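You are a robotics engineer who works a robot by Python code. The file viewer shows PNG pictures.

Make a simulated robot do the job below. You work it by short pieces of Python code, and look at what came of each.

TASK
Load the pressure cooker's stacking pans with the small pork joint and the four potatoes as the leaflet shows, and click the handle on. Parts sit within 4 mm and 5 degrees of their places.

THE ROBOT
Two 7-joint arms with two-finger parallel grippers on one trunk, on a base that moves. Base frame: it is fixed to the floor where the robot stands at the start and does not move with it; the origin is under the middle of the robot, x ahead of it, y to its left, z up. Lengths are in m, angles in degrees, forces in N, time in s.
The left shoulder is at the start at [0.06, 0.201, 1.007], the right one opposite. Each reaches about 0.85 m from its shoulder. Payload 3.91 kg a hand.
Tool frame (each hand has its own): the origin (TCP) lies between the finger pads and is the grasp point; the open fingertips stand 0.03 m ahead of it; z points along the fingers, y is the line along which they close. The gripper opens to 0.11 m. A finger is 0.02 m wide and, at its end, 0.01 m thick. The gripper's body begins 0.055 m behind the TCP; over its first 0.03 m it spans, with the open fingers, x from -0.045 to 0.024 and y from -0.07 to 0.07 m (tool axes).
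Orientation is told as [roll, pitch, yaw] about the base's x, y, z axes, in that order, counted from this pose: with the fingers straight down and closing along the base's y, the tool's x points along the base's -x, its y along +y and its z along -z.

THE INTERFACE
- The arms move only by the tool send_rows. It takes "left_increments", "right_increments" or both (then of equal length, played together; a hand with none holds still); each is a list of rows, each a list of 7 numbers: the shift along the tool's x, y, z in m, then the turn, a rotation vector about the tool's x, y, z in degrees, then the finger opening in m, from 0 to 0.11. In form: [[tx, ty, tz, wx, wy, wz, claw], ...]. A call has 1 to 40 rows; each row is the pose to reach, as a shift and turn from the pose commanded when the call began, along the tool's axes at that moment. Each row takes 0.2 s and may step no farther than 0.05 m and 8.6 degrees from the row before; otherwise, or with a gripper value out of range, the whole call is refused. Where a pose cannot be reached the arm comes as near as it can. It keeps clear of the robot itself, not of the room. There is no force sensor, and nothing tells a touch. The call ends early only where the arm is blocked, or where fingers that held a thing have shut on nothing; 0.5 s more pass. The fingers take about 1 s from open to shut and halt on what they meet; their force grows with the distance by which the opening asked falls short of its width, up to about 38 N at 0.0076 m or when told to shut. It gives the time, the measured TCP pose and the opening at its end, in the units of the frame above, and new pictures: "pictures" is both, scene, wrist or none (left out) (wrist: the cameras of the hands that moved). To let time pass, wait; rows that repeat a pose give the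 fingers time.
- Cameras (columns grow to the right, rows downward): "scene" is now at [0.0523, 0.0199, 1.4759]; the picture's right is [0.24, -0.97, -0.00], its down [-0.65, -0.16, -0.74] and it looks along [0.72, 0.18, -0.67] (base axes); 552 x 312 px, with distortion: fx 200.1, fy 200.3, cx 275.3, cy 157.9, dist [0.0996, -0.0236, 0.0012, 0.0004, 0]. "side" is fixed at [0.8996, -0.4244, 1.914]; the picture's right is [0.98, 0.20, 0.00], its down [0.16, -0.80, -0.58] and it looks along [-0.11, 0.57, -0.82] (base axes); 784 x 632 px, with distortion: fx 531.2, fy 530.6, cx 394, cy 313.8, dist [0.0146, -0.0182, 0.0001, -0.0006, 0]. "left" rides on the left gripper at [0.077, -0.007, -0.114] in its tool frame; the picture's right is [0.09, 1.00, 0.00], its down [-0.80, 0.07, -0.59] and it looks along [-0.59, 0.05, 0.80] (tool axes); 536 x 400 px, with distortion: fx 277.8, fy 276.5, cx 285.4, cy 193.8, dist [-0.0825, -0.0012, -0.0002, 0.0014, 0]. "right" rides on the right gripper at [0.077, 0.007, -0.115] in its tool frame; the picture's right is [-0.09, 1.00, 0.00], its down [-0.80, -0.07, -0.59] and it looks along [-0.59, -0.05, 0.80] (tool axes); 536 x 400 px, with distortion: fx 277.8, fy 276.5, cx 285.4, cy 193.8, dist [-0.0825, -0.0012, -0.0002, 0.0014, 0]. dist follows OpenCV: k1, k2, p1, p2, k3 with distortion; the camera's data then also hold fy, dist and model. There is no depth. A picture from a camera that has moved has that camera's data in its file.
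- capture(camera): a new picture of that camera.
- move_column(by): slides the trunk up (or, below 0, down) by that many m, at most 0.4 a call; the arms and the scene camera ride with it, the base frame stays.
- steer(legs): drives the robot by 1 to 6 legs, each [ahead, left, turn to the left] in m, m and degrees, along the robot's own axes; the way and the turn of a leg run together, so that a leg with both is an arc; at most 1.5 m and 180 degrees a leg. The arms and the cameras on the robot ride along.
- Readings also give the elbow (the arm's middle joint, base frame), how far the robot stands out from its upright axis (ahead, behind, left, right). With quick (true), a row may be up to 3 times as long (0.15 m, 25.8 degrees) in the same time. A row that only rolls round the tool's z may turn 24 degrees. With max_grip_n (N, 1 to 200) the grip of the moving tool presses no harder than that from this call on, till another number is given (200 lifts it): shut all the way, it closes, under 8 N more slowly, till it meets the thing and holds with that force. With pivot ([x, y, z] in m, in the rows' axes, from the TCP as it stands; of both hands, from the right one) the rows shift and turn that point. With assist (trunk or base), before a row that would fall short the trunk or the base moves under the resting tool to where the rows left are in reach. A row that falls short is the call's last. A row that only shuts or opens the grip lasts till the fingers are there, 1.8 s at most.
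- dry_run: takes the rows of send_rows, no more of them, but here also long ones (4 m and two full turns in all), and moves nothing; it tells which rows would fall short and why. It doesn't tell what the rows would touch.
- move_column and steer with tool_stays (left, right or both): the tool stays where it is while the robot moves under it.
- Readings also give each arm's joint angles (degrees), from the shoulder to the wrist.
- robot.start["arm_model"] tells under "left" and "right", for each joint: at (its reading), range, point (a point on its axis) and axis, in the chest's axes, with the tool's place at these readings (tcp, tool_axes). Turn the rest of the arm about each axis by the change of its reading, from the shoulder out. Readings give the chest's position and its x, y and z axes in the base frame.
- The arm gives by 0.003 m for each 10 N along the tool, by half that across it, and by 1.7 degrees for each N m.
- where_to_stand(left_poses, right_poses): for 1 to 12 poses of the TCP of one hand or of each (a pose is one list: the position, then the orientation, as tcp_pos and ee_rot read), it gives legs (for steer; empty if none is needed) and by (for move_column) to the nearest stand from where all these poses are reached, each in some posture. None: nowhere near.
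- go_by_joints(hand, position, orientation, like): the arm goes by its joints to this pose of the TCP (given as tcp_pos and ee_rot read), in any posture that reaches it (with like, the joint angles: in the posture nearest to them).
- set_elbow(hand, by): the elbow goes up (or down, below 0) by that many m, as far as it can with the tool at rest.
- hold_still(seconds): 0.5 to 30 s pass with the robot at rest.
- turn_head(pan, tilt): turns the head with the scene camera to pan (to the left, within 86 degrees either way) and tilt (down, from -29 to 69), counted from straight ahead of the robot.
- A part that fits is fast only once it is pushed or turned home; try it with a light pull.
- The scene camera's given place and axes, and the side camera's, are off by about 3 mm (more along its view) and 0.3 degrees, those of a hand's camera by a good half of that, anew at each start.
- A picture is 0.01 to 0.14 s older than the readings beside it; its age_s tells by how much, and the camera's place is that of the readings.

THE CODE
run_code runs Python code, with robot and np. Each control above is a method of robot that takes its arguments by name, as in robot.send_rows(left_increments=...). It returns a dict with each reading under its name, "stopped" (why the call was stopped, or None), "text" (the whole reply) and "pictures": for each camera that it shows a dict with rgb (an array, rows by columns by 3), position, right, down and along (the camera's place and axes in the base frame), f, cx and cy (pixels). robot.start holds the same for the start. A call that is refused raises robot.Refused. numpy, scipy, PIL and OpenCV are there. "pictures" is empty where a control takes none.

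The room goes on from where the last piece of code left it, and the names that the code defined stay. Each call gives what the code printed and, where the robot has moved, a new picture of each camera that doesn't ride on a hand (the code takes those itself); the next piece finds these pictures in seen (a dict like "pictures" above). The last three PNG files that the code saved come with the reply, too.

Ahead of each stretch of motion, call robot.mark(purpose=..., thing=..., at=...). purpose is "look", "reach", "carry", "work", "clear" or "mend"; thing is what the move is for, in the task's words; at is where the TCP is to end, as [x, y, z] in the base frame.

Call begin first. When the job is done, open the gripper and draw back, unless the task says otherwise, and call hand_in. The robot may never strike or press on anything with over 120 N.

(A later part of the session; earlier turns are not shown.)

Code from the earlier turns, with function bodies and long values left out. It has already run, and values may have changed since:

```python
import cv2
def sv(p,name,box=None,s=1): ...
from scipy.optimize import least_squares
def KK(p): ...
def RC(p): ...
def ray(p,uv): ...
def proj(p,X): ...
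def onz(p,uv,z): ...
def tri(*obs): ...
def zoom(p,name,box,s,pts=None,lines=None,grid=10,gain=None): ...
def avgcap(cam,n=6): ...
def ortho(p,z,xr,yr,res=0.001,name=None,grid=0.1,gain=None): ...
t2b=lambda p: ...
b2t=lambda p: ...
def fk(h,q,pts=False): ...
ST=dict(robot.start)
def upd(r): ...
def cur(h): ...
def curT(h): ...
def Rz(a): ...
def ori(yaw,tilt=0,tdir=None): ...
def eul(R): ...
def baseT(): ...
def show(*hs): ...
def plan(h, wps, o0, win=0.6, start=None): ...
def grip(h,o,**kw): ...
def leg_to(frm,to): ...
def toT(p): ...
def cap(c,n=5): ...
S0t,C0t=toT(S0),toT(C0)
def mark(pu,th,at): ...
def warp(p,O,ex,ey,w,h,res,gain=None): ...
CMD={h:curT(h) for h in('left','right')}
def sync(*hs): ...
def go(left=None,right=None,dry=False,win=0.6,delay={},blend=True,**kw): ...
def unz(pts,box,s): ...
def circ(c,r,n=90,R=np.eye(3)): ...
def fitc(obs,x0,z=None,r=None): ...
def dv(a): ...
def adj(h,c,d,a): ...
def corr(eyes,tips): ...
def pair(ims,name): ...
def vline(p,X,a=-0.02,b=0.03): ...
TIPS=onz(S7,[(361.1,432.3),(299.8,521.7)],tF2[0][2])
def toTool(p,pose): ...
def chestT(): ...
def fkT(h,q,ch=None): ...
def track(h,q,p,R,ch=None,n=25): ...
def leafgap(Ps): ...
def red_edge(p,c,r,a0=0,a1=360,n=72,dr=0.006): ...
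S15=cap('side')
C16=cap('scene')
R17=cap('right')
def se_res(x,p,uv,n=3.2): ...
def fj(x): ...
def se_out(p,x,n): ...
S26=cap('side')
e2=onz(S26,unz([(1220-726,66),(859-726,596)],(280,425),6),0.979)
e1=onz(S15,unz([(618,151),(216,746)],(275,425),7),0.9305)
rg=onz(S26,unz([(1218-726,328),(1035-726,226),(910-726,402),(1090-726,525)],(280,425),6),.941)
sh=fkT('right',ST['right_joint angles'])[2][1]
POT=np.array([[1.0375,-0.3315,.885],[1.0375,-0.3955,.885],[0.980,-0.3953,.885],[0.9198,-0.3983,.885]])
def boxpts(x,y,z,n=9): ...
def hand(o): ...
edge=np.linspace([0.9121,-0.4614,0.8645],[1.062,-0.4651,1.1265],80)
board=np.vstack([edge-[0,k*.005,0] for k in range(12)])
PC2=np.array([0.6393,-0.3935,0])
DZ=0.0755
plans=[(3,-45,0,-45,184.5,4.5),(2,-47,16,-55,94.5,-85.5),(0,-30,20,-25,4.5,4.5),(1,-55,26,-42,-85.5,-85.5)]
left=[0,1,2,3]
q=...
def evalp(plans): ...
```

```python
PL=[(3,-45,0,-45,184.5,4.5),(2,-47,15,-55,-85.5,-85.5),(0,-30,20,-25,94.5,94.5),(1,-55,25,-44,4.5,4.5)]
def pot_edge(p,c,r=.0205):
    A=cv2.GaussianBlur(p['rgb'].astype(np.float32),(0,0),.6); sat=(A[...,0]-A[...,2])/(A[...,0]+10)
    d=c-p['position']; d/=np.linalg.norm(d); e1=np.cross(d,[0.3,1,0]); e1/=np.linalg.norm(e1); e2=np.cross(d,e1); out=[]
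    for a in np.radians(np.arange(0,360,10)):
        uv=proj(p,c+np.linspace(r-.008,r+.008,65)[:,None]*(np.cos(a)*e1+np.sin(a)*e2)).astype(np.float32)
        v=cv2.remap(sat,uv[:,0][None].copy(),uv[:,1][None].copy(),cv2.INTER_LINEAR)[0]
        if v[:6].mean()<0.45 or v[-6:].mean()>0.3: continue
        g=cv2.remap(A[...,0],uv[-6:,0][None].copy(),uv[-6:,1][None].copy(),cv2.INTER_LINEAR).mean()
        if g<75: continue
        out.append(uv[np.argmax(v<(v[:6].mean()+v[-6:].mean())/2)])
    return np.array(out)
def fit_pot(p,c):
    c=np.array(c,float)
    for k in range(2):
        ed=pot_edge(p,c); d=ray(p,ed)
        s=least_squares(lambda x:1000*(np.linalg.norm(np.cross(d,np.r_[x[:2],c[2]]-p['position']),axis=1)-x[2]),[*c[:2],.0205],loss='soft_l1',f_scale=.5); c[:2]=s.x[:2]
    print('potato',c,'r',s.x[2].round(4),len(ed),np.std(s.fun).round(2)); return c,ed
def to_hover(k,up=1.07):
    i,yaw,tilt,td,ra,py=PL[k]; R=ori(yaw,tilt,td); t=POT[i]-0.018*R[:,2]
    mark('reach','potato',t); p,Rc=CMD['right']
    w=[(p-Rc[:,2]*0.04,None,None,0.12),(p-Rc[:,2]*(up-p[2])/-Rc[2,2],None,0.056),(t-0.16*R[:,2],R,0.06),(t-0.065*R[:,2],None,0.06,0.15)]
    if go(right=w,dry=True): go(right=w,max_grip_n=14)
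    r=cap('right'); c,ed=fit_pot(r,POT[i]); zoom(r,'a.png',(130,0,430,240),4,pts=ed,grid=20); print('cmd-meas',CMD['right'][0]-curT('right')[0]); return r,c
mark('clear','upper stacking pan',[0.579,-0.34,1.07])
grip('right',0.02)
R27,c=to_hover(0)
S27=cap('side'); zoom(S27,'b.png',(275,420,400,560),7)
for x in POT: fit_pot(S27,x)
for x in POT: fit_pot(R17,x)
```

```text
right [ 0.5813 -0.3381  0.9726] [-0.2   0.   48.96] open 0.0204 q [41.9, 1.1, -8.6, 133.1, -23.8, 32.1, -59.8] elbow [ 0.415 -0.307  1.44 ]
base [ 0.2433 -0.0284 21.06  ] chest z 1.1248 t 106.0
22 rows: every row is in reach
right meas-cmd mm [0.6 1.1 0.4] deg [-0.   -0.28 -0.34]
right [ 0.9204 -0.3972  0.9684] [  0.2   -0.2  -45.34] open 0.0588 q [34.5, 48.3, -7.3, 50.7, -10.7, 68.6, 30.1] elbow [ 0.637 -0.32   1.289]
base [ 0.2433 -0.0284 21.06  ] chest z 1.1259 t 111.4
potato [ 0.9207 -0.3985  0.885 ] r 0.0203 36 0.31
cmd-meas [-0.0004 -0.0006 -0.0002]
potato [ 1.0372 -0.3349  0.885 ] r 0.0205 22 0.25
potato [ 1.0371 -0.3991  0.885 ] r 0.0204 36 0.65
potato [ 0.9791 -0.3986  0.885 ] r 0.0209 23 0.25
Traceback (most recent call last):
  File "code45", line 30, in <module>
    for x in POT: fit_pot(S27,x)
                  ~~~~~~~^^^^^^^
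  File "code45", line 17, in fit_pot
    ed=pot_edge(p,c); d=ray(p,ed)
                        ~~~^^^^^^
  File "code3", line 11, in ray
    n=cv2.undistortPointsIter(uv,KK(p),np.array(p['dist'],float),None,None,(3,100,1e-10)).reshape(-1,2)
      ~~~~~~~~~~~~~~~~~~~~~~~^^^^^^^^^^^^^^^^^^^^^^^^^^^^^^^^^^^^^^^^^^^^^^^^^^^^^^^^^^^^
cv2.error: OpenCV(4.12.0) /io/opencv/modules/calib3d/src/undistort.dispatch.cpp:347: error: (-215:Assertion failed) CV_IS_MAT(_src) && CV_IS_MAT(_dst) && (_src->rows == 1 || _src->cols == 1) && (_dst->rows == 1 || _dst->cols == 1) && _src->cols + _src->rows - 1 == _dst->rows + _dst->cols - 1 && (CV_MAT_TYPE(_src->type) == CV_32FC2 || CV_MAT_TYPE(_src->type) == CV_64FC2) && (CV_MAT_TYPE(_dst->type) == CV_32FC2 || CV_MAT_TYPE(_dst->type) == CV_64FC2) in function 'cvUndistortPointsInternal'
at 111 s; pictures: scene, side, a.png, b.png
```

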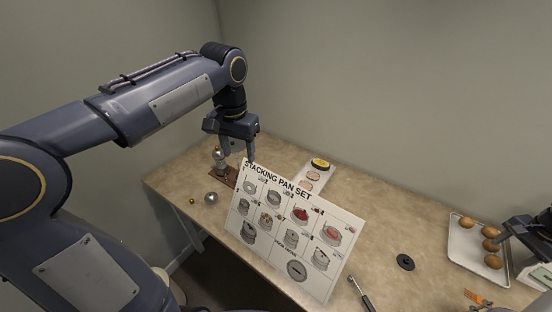

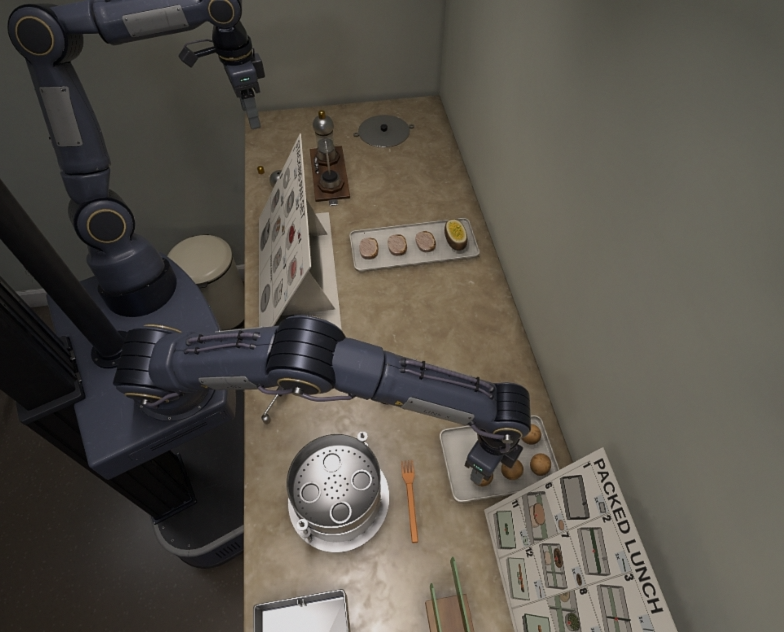

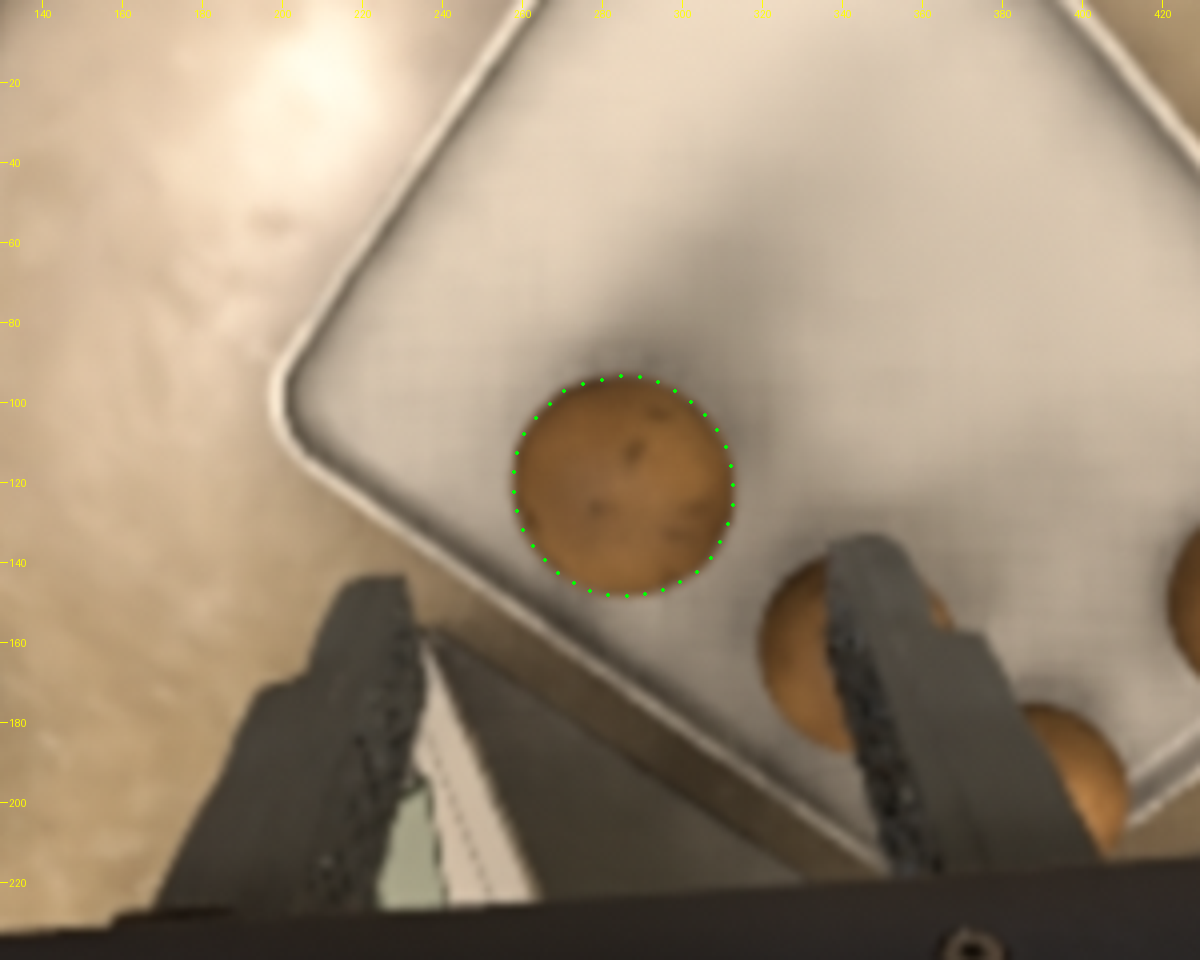

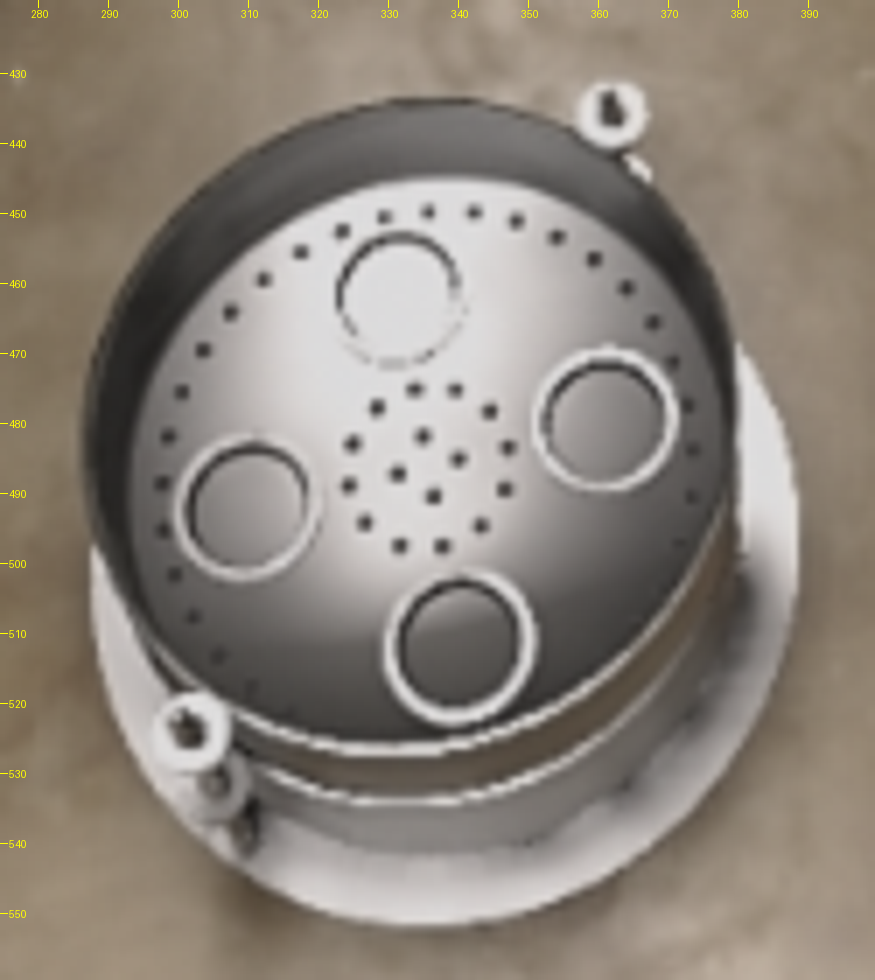

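```python
G={}
def pick_carry(k,c):
    i,yaw,tilt,td,ra,py=PL[k]; R=ori(yaw,tilt,td); c=c+CMD['right'][0]-curT('right')[0]+0.0004*R[:,1]; t=c-0.018*R[:,2]
    go(right=[(t-0.04*R[:,2],R,0.054,0.1),(t,None,0.054,0.08)])
    r0=cap('right',3)
    grip('right',0.0,max_grip_n=14); G['z']=(CMD['right'][0][2]+curT('right')[0][2])/2
    r1=cap('right',3)
    if not 0.035<ST['right_opening']<0.046: print('bad grip'); return
    R2_=Rz(py-yaw)@R; t2=PC2+0.046*dv(ra)-0.018*R2_[:,2]; t2[2]=G['z']+DZ
    mark('carry','potato',t2)
    up=t-0.12*R[:,2]+[0,0,.01]; mid=up+(t2-up)*0.35; mid[2]=1.075
    w=[(up,None,None,0.15),(mid,Rz((py-yaw)*.3)@R),([t2[0],t2[1],1.075],R2_),(t2+[0,0,0.022],None,None,0.11)]
    if go(right=w,dry=True): go(right=w)
    r2=cap('right'); pair([zoom(q,None,(170,60,400,240),2.2,grid=20) for q in(r0,r1,r2)],'b.png')
    zoom(r2,'a.png',(90,0,480,240),4,grid=20,lines=[proj(r2,circ(PC2+0.046*dv(a)+[0,0,.943],.0175)) for a in(4.5,94.5,184.5,274.5)])
    return r0,r1,r2
rr=pick_carry(0,c)
```

```text
right meas-cmd mm [-1.2 -1.3  0.9] deg [-0.35 -0.07 -0.04]
right [ 0.9195 -0.4001  0.9037] [ -0.2   -0.3  -45.04] open 0.053 q [36.3, 54.3, -7.6, 50.9, -10.5, 62.1, 29.7] elbow [ 0.652 -0.324  1.255]
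base [ 0.2433 -0.0284 21.06  ] chest z 1.1259 t 113.3
right [ 0.9201 -0.3986  0.9022] [ -0.1    0.   -45.04] open 0.0393 q [36.4, 54.5, -7.5, 50.5, -10.3, 62.5, 29.5] elbow [ 0.653 -0.324  1.253]
base [ 0.2433 -0.0284 21.06  ] chest z 1.1259 t 115.2
20 rows: every row is in reach
right meas-cmd mm [ 1.8  0.6 -0.4] deg [ 0.02 -0.2   0.16]
right [ 0.5952 -0.3965  0.9997] [-0.   -0.2   4.66] open 0.0393 q [43.0, 0.5, -15.0, 122.8, -15.7, 40.5, -31.2] elbow [ 0.41  -0.306  1.444]
base [ 0.2433 -0.0284 21.06  ] chest z 1.1256 t 119.7
at 120 s; pictures: scene, side, b.png, a.png
```

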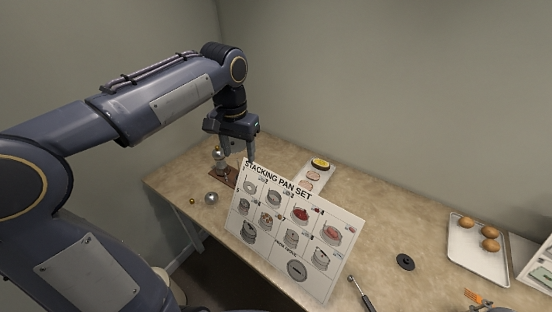

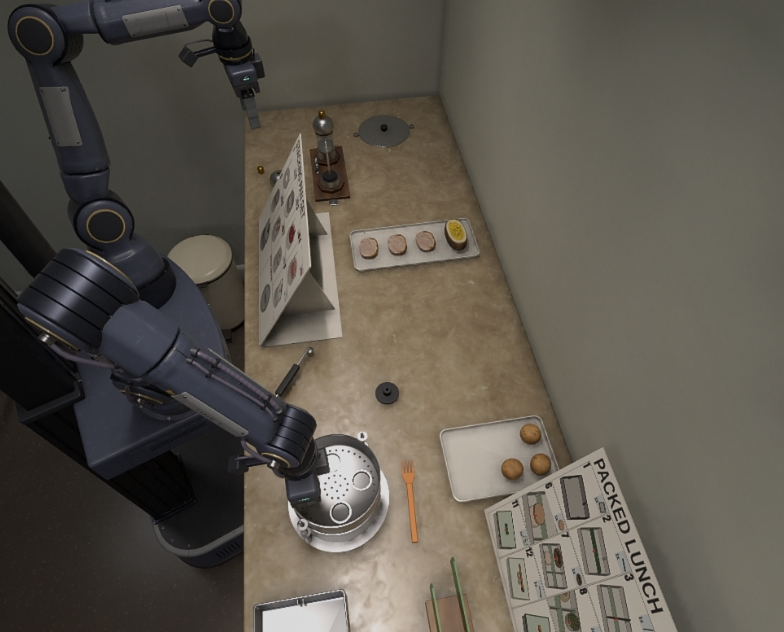

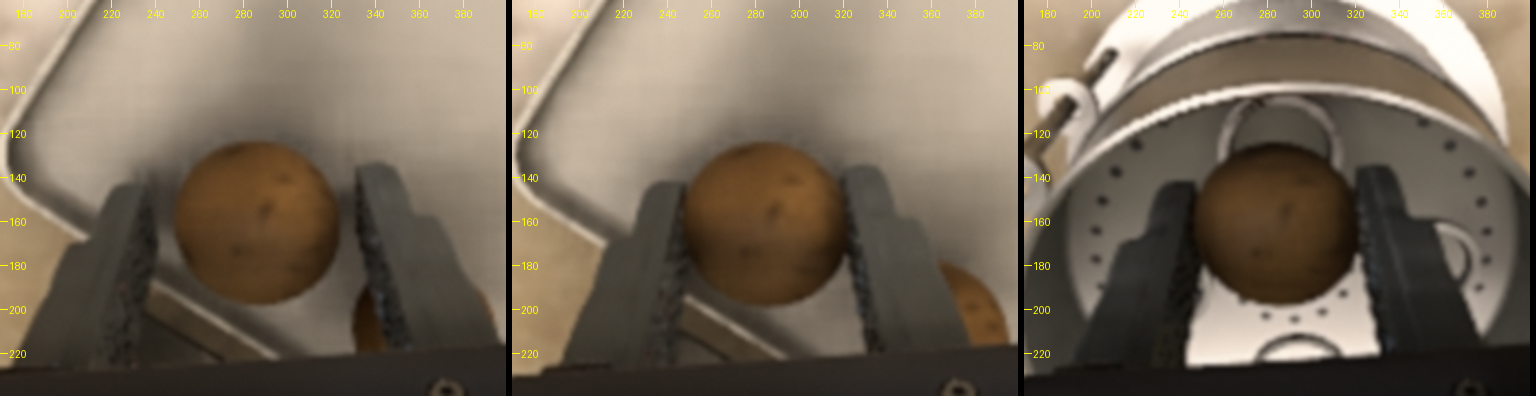

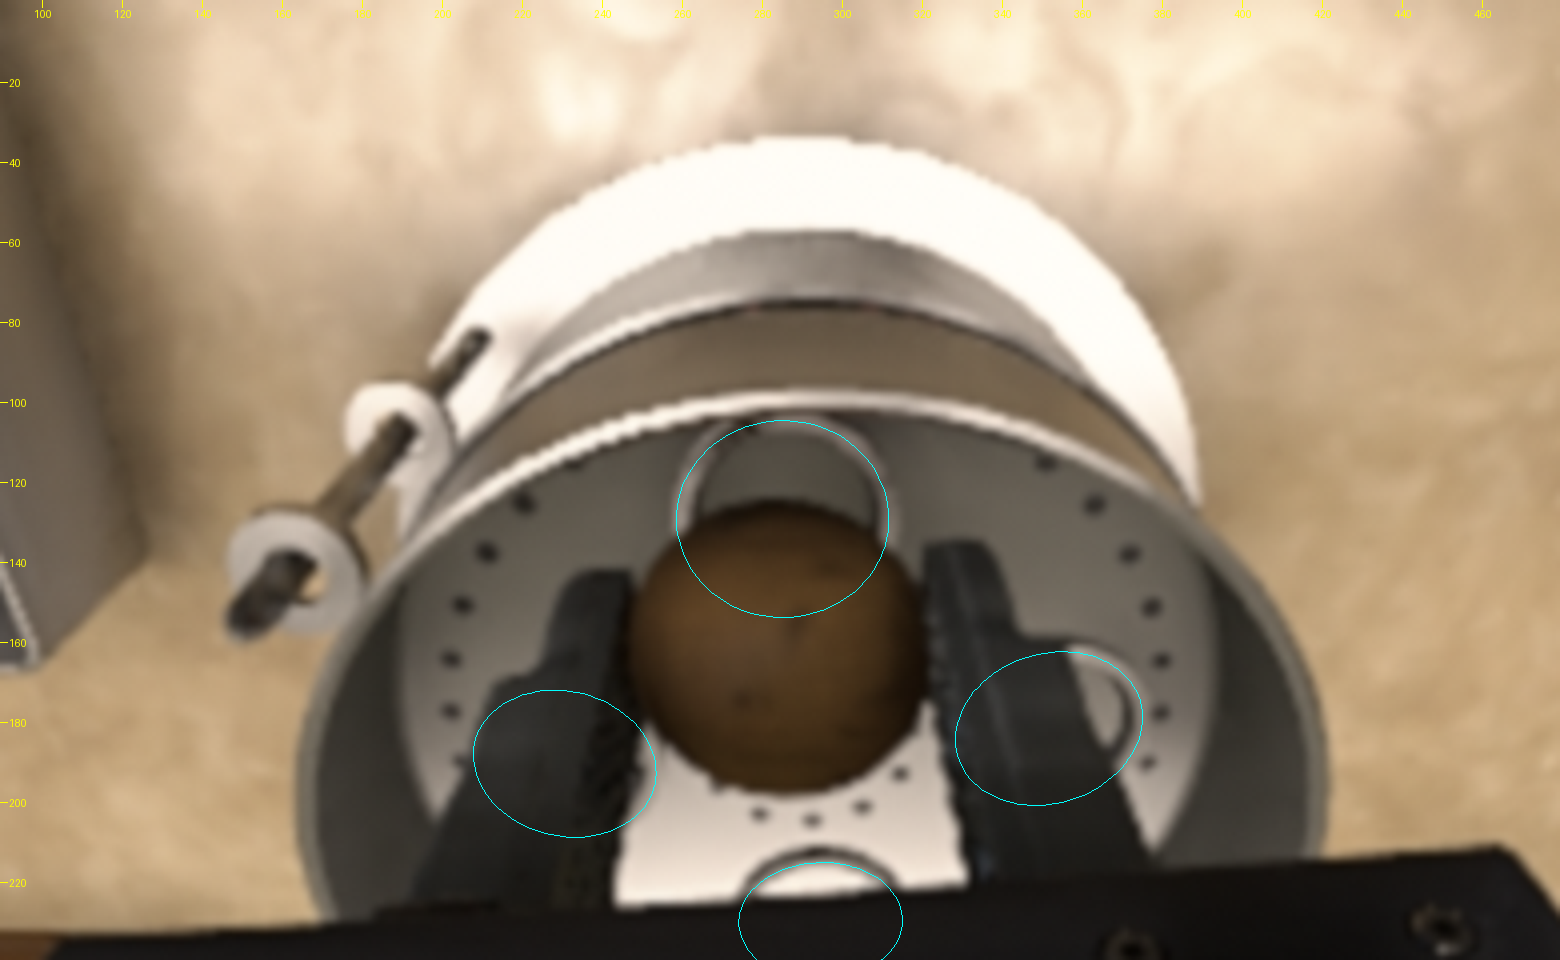

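```python
def setdown(k,r2,uv,dring=(0,0,0)):
    ra=PL[k][4]; pm=curT('right')[0]; x=onz(r2,uv,0.8845+pm[2]-G['z']); d=PC2+0.046*dv(ra)+np.array(dring)-x; d[2]=0; print('corr mm',d*1000)
    p,R=CMD['right']; p=p+d
    go(right=[(p-[0,0,.008],None,None,0.04),([p[0],p[1],G['z']+DZ-0.001],None,None,0.03)],blend=False,win=0.3)
    a=cap('right',3)
    mark('clear','potato',CMD['right'][0]-0.09*R[:,2])
    grip('right',0.049); b=cap('right',3)
    pair([zoom(q,None,(170,60,400,240),3,grid=20,lines=[proj(q,circ(PC2+0.046*dv(ra)+[0,0,.943],.0175))]) for q in(a,b)],'b.png')
def side_pots(name='c.png'):
    s=cap('side'); zoom(s,name,(275,420,400,560),7,lines=[proj(s,circ(np.array([0.6376,-0.3958,.958])+0.0465*dv(a),.0205,R=RC(s))) for a in(4.5,94.5,184.5,274.5)]); return s
setdown(0,rr[2],(283.3,161.2),(0,0.0006,0))
R28,c=to_hover(1); S28=side_pots()
```

```text
corr mm [-1.1171  1.6645  0.    ]
right meas-cmd mm [-0.7 -1.8  0.1] deg [ 0.01 -0.14  0.11]
right [ 0.5924 -0.397   0.9772] [-0.   -0.2   4.66] open 0.0393 q [43.7, 4.1, -15.8, 124.1, -15.3, 35.3, -31.9] elbow [ 0.43  -0.314  1.437]
base [ 0.2433 -0.0284 21.06  ] chest z 1.1256 t 121.7
right [ 0.5918 -0.396   0.9764] [-0.   -0.2   4.66] open 0.0484 q [43.7, 4.2, -15.8, 124.2, -15.3, 35.2, -31.8] elbow [ 0.434 -0.315  1.438]
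base [ 0.2433 -0.0284 21.06  ] chest z 1.1257 t 122.5
19 rows: every row is in reach
right meas-cmd mm [-0.7 -2.1 -0.5] deg [ 0.19 -0.13 -0.06]
right [ 0.9669 -0.3798  0.9647] [ -1.9  -14.8  -46.84] open 0.0595 q [28.3, 50.6, -8.5, 51.5, -23.5, 57.3, 43.8] elbow [ 0.652 -0.292  1.282]
base [ 0.2433 -0.0284 21.06  ] chest z 1.1249 t 127.1
potato [ 0.9807 -0.3962  0.885 ] r 0.0207 36 0.44
cmd-meas [0.0004 0.0013 0.0003]
at 127 s; pictures: scene, side, b.png, a.png, c.png
```

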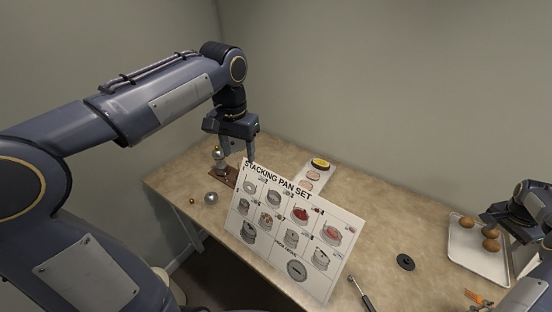

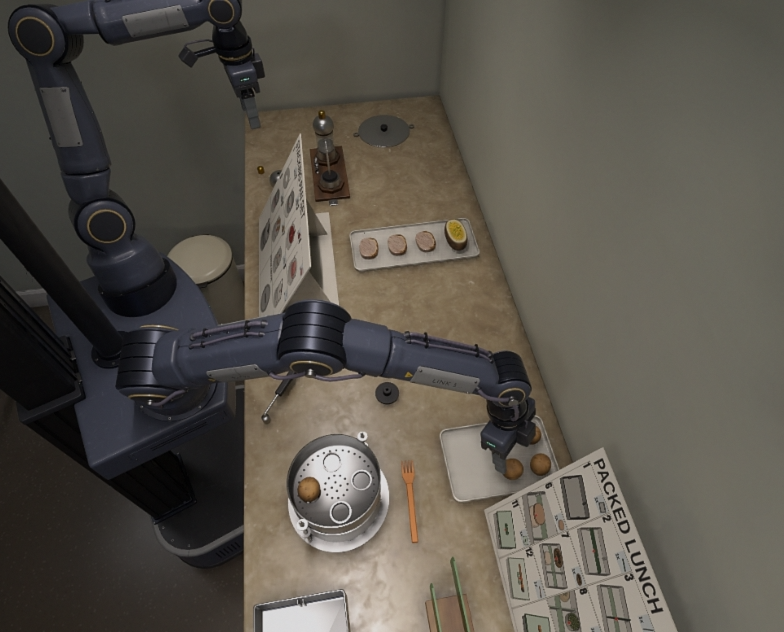

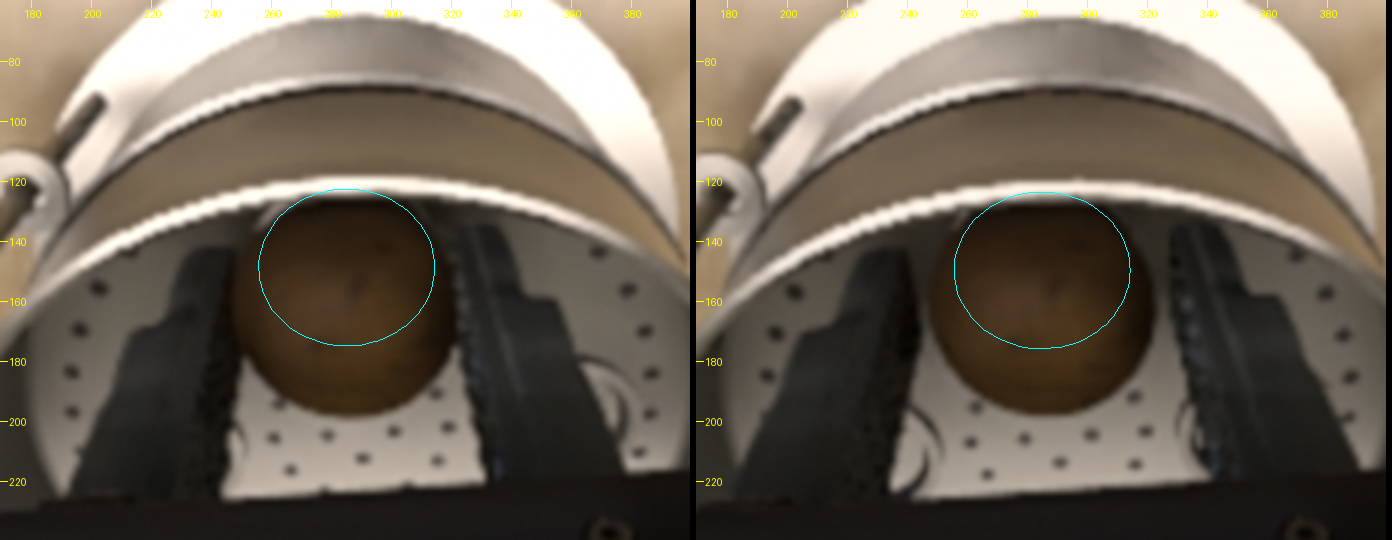

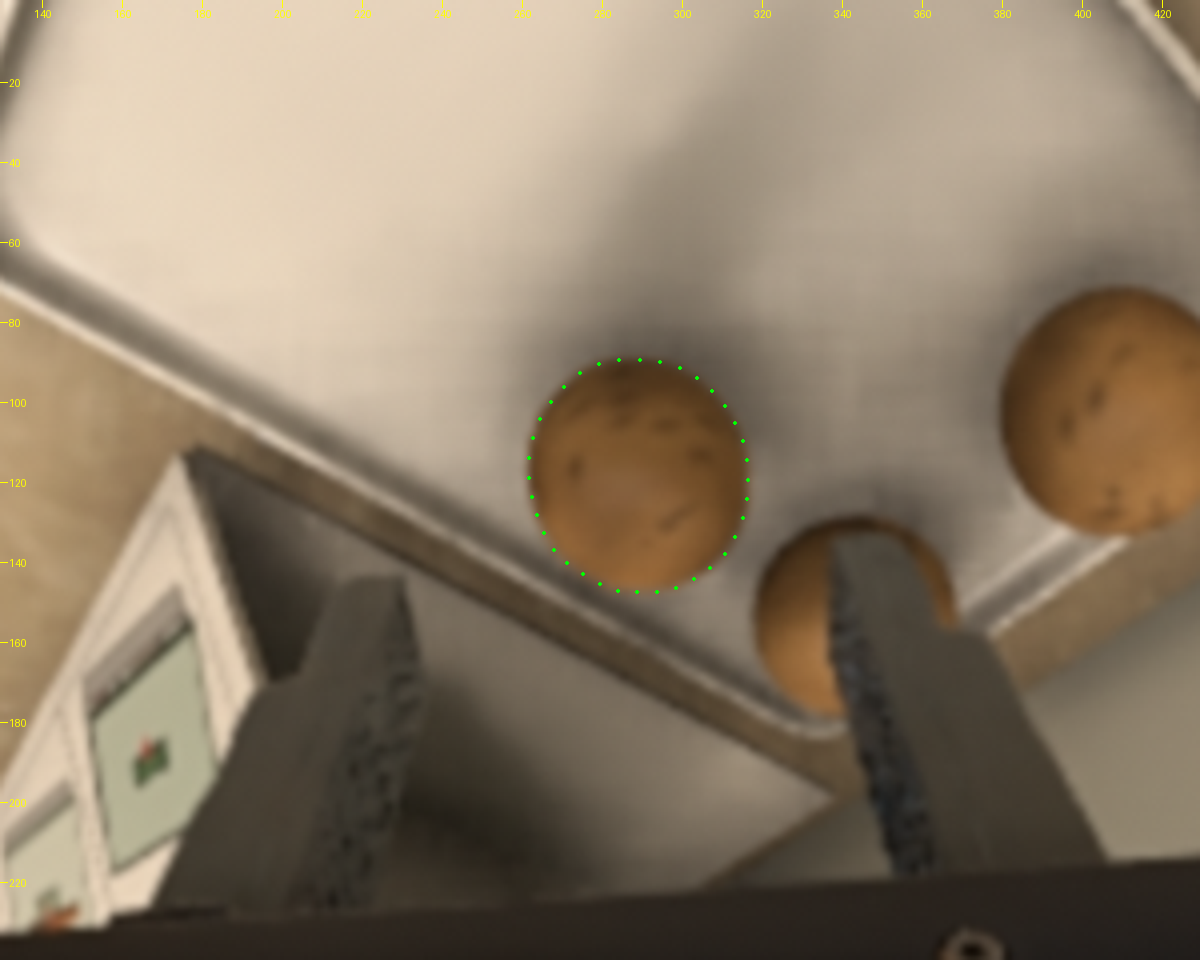

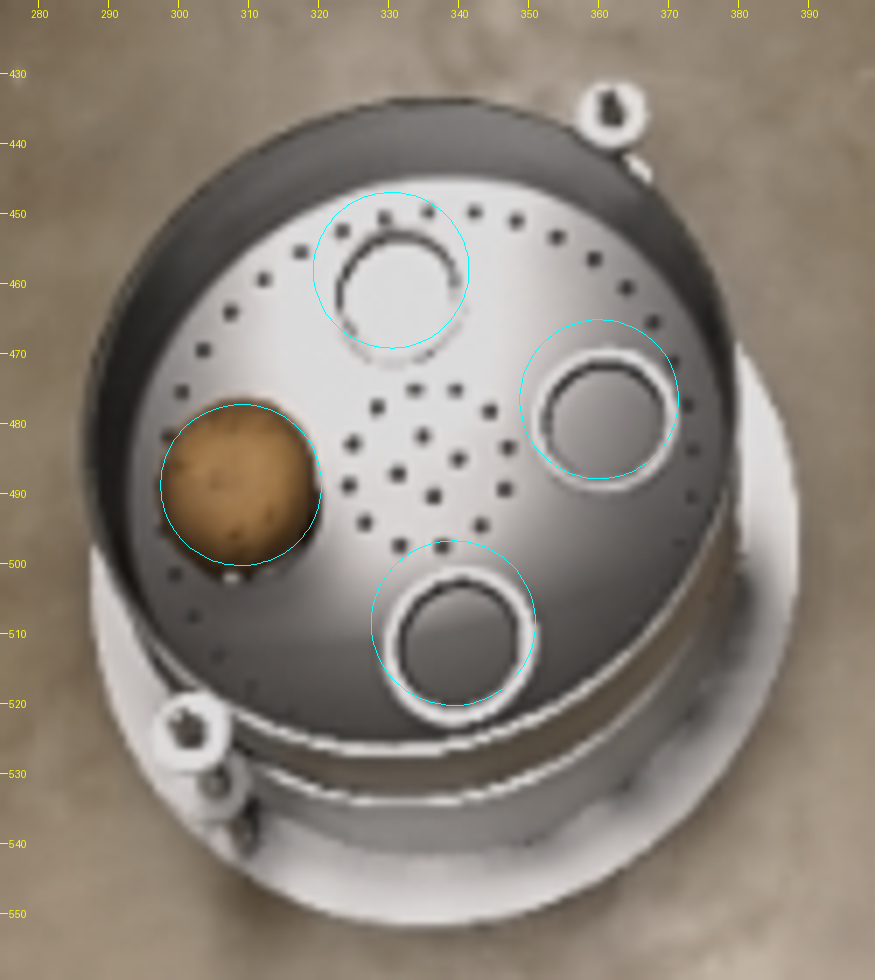

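```python
rr=pick_carry(1,c)
```

```text
right meas-cmd mm [0.  0.9 0.3] deg [0.27 0.08 0.12]
right [ 0.9788 -0.39    0.903 ] [ -2.   -14.6  -46.64] open 0.0538 q [31.1, 59.1, -8.5, 45.4, -22.6, 54.4, 43.0] elbow [ 0.671 -0.295  1.237]
base [ 0.2433 -0.0284 21.06  ] chest z 1.1249 t 128.8
right [ 0.9785 -0.3898  0.9034] [ -2.2  -14.7  -46.74] open 0.0394 q [31.0, 59.1, -8.7, 45.4, -22.8, 54.5, 43.1] elbow [ 0.671 -0.295  1.237]
base [ 0.2433 -0.0284 21.06  ] chest z 1.1249 t 130.9
20 rows: every row is in reach
right meas-cmd mm [ 0.4  0.6 -0.3] deg [-0.16  0.15  0.04]
right [ 0.6436 -0.4341  1.0003] [ -2.3  -15.   -85.14] open 0.0394 q [25.8, 7.7, -25.6, 116.7, -37.3, 39.3, 82.7] elbow [ 0.454 -0.309  1.433]
base [ 0.2433 -0.0284 21.06  ] chest z 1.125 t 135.3
at 135 s; pictures: scene, side, b.png, a.png
```

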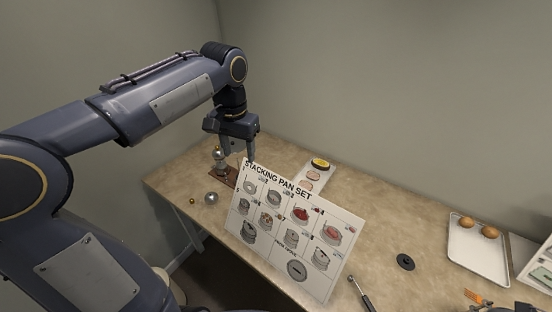

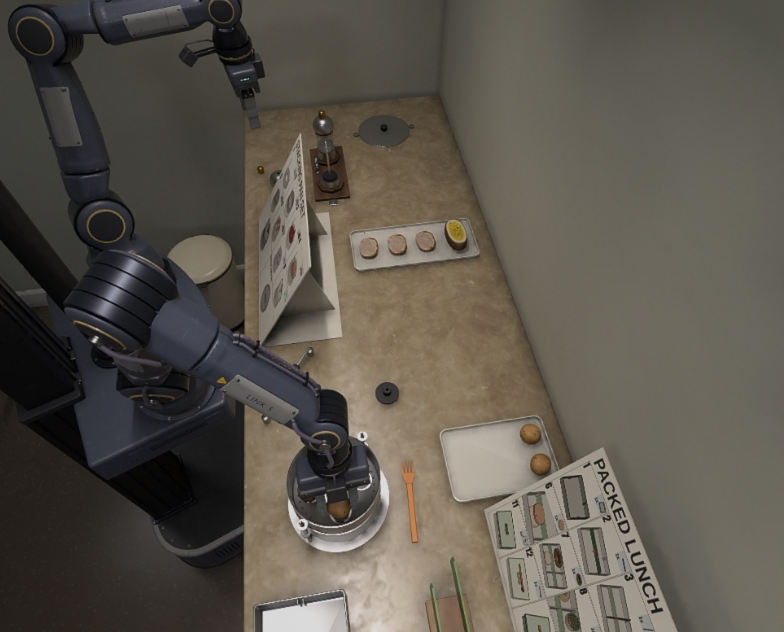

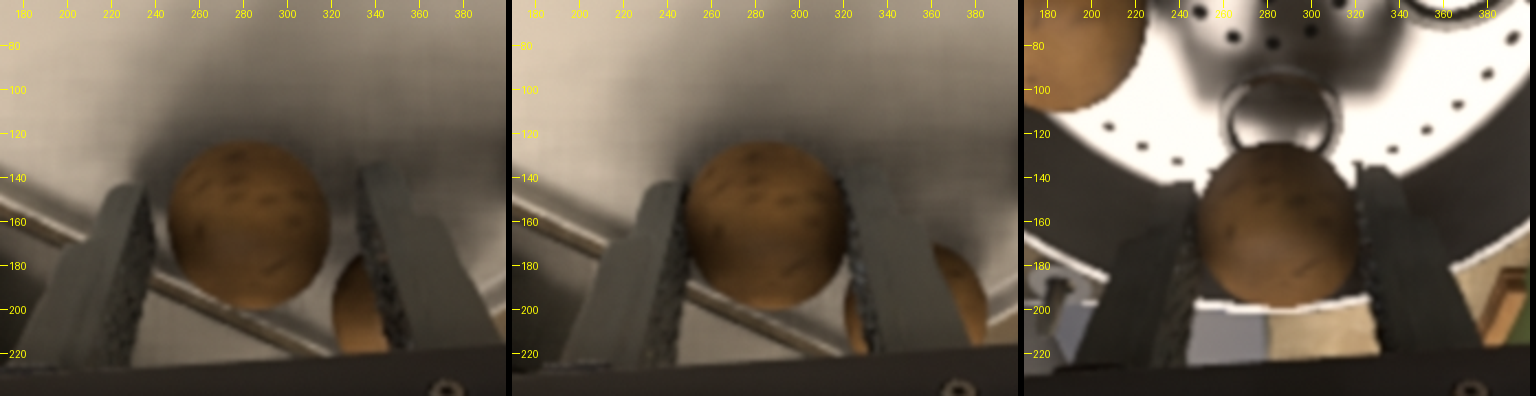

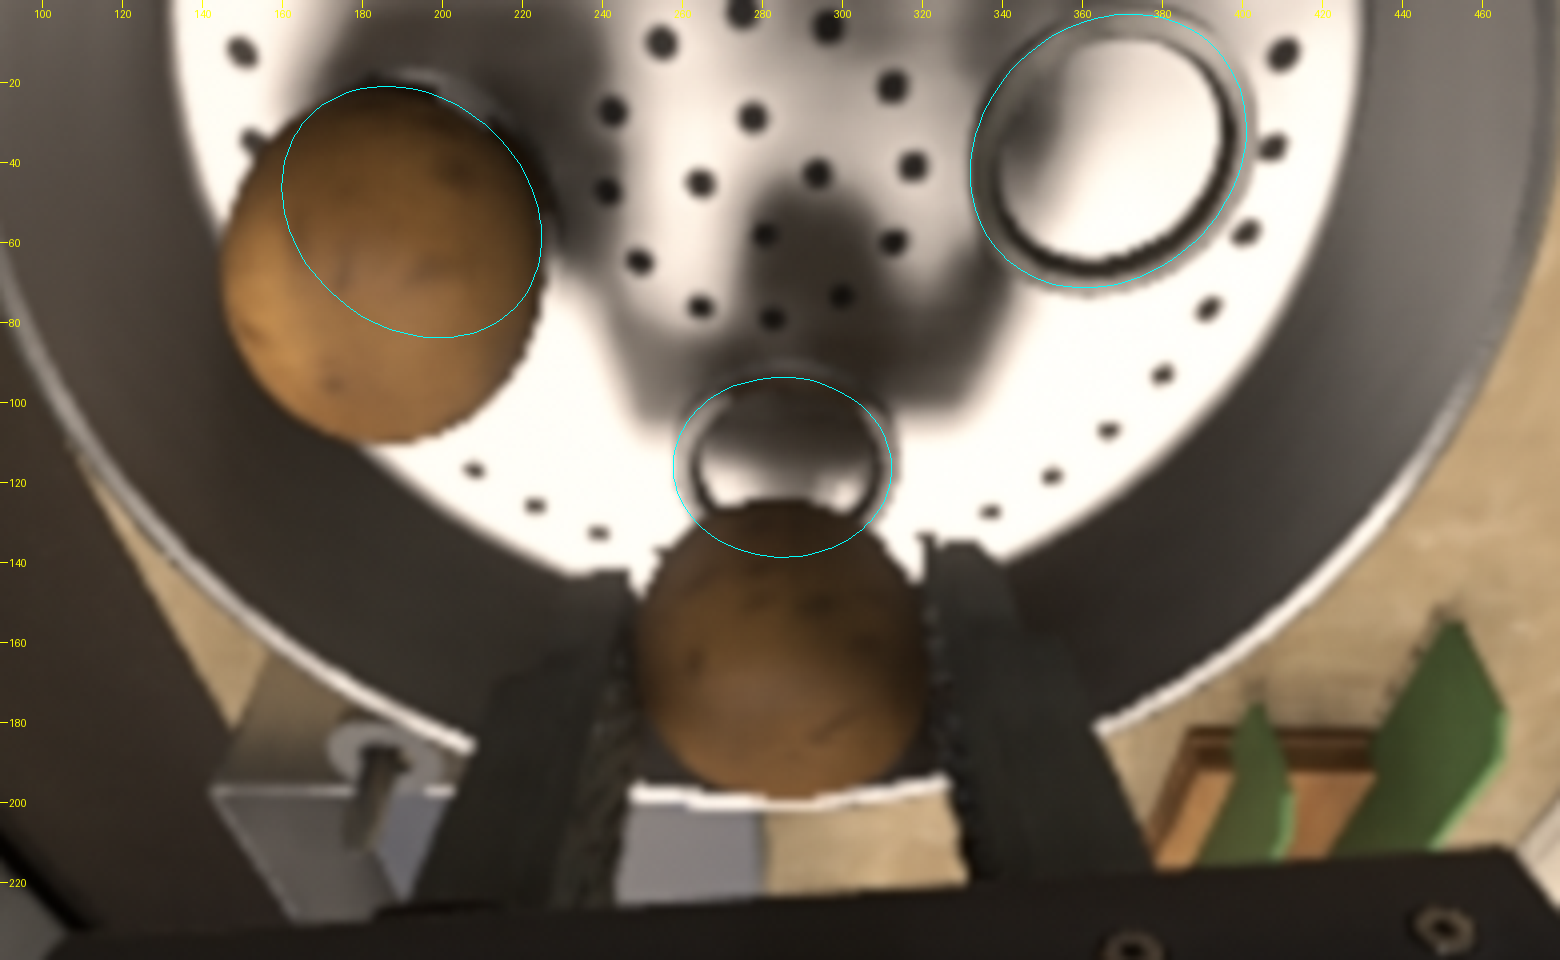

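```python
print('first potato',tri((rr[2],(185.7,66.3)),(S28,(308.7,488.2))))
setdown(1,rr[2],(284.3,161.6),(0.0005,0.001,0))
R29,c=to_hover(2); S29=side_pots()
```

```text
first potato (array([ 0.5914, -0.3976,  0.9545]), [array([-2. , -0.3]), array([0.5, 0.1])])
corr mm [0.2594 1.9452 0.    ]
right meas-cmd mm [ 0.1 -0.4  1.4] deg [-0.11  0.1   0.23]
right [ 0.6438 -0.4329  0.979 ] [ -2.3  -15.   -84.94] open 0.0394 q [26.7, 11.1, -26.4, 117.7, -38.0, 34.8, 84.1] elbow [ 0.473 -0.308  1.429]
base [ 0.2433 -0.0284 21.06  ] chest z 1.125 t 137.4
right [ 0.6436 -0.4327  0.9793] [ -2.5  -15.   -85.04] open 0.0485 q [26.7, 11.1, -26.4, 117.7, -38.0, 34.9, 84.1] elbow [ 0.473 -0.308  1.429]
base [ 0.2433 -0.0284 21.06  ] chest z 1.1251 t 138.0
19 rows: every row is in reach
right meas-cmd mm [ 0.3 -0.8 -0.4] deg [ 0.1   0.2  -0.23]
right [ 1.0121 -0.3203  0.9626] [  1.8  -19.7  -30.54] open 0.0596 q [26.4, 53.1, -2.6, 50.3, -27.1, 49.9, 33.8] elbow [ 0.658 -0.281  1.276]
base [ 0.2433 -0.0284 21.06  ] chest z 1.1251 t 142.3
potato [ 1.0377 -0.3309  0.885 ] r 0.0198 28 0.81
cmd-meas [-0.0002  0.0005  0.0002]
at 142 s; pictures: scene, side, b.png, a.png, c.png
```

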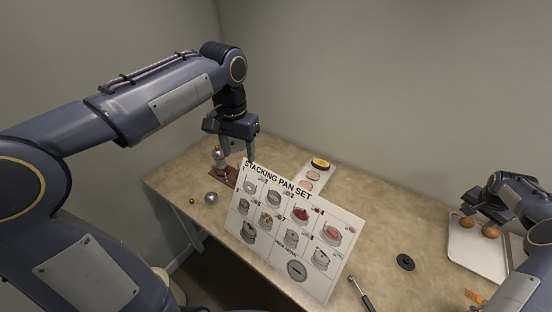

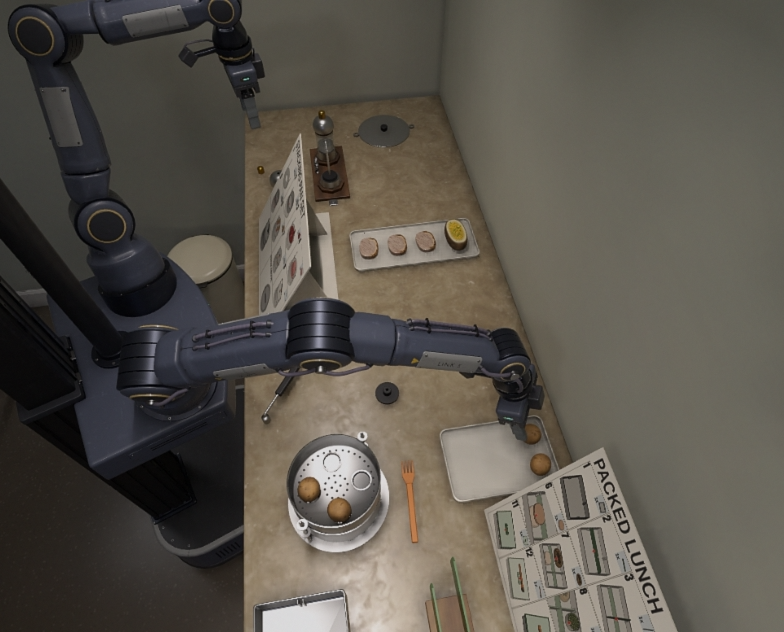

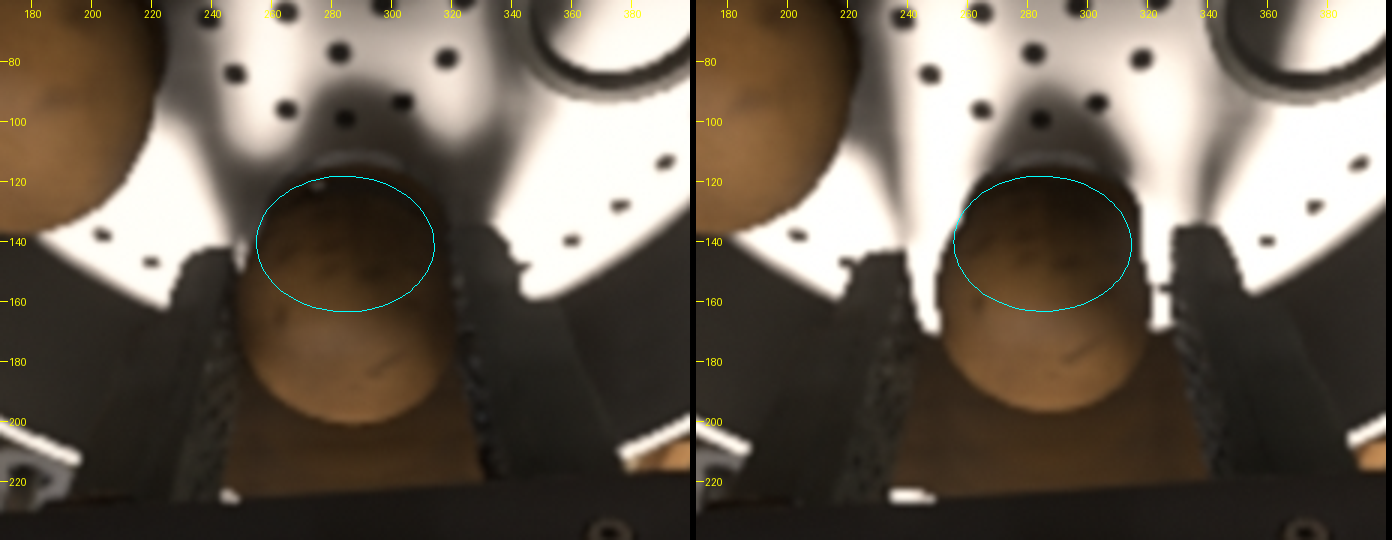

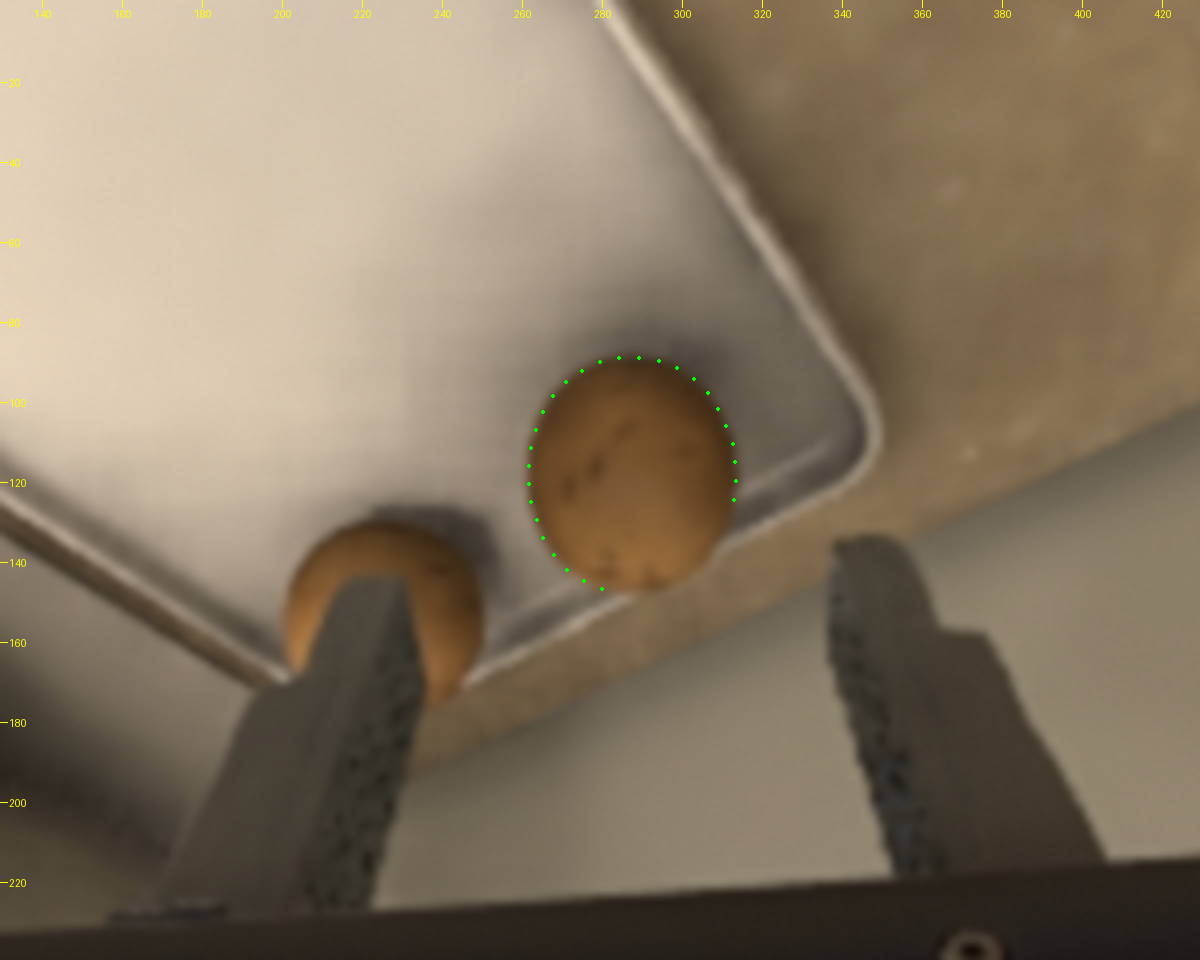

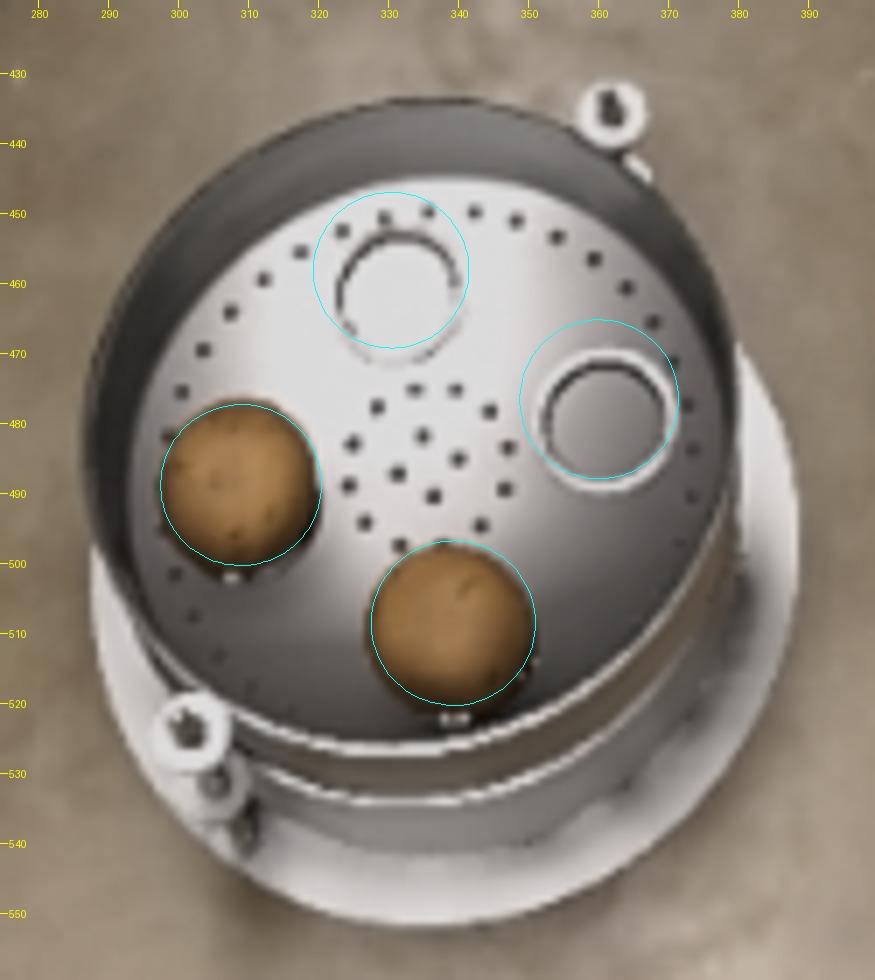

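```python
DZ=0.0742
rr=pick_carry(2,c+[0.0007,-0.0003,0])
```

```text
right meas-cmd mm [0.4 0.3 1. ] deg [0.02 0.25 0.24]
right [ 1.0332 -0.3274  0.9032] [  1.7  -19.7  -30.04] open 0.0556 q [28.8, 63.1, -2.2, 40.2, -26.1, 49.1, 31.2] elbow [ 0.683 -0.276  1.218]
base [ 0.2433 -0.0284 21.06  ] chest z 1.1251 t 144.9
right [ 1.0326 -0.3271  0.9035] [  1.8  -19.8  -30.04] open 0.0386 q [28.9, 63.0, -2.2, 40.5, -26.1, 48.8, 31.2] elbow [ 0.679 -0.279  1.218]
base [ 0.2433 -0.0284 21.06  ] chest z 1.1251 t 147.0
27 rows: every row is in reach
right meas-cmd mm [-1.3  0.8 -0.5] deg [ 0.19 -0.1  -0.06]
right [ 0.6354 -0.3529  0.9987] [  1.7  -20.1   94.16] open 0.0386 q [76.7, 10.6, 23.1, 112.0, -1.3, 55.5, -127.7] elbow [ 0.442 -0.352  1.416]
base [ 0.2433 -0.0284 21.06  ] chest z 1.1269 t 152.8
at 153 s; pictures: scene, side, b.png, a.png
```

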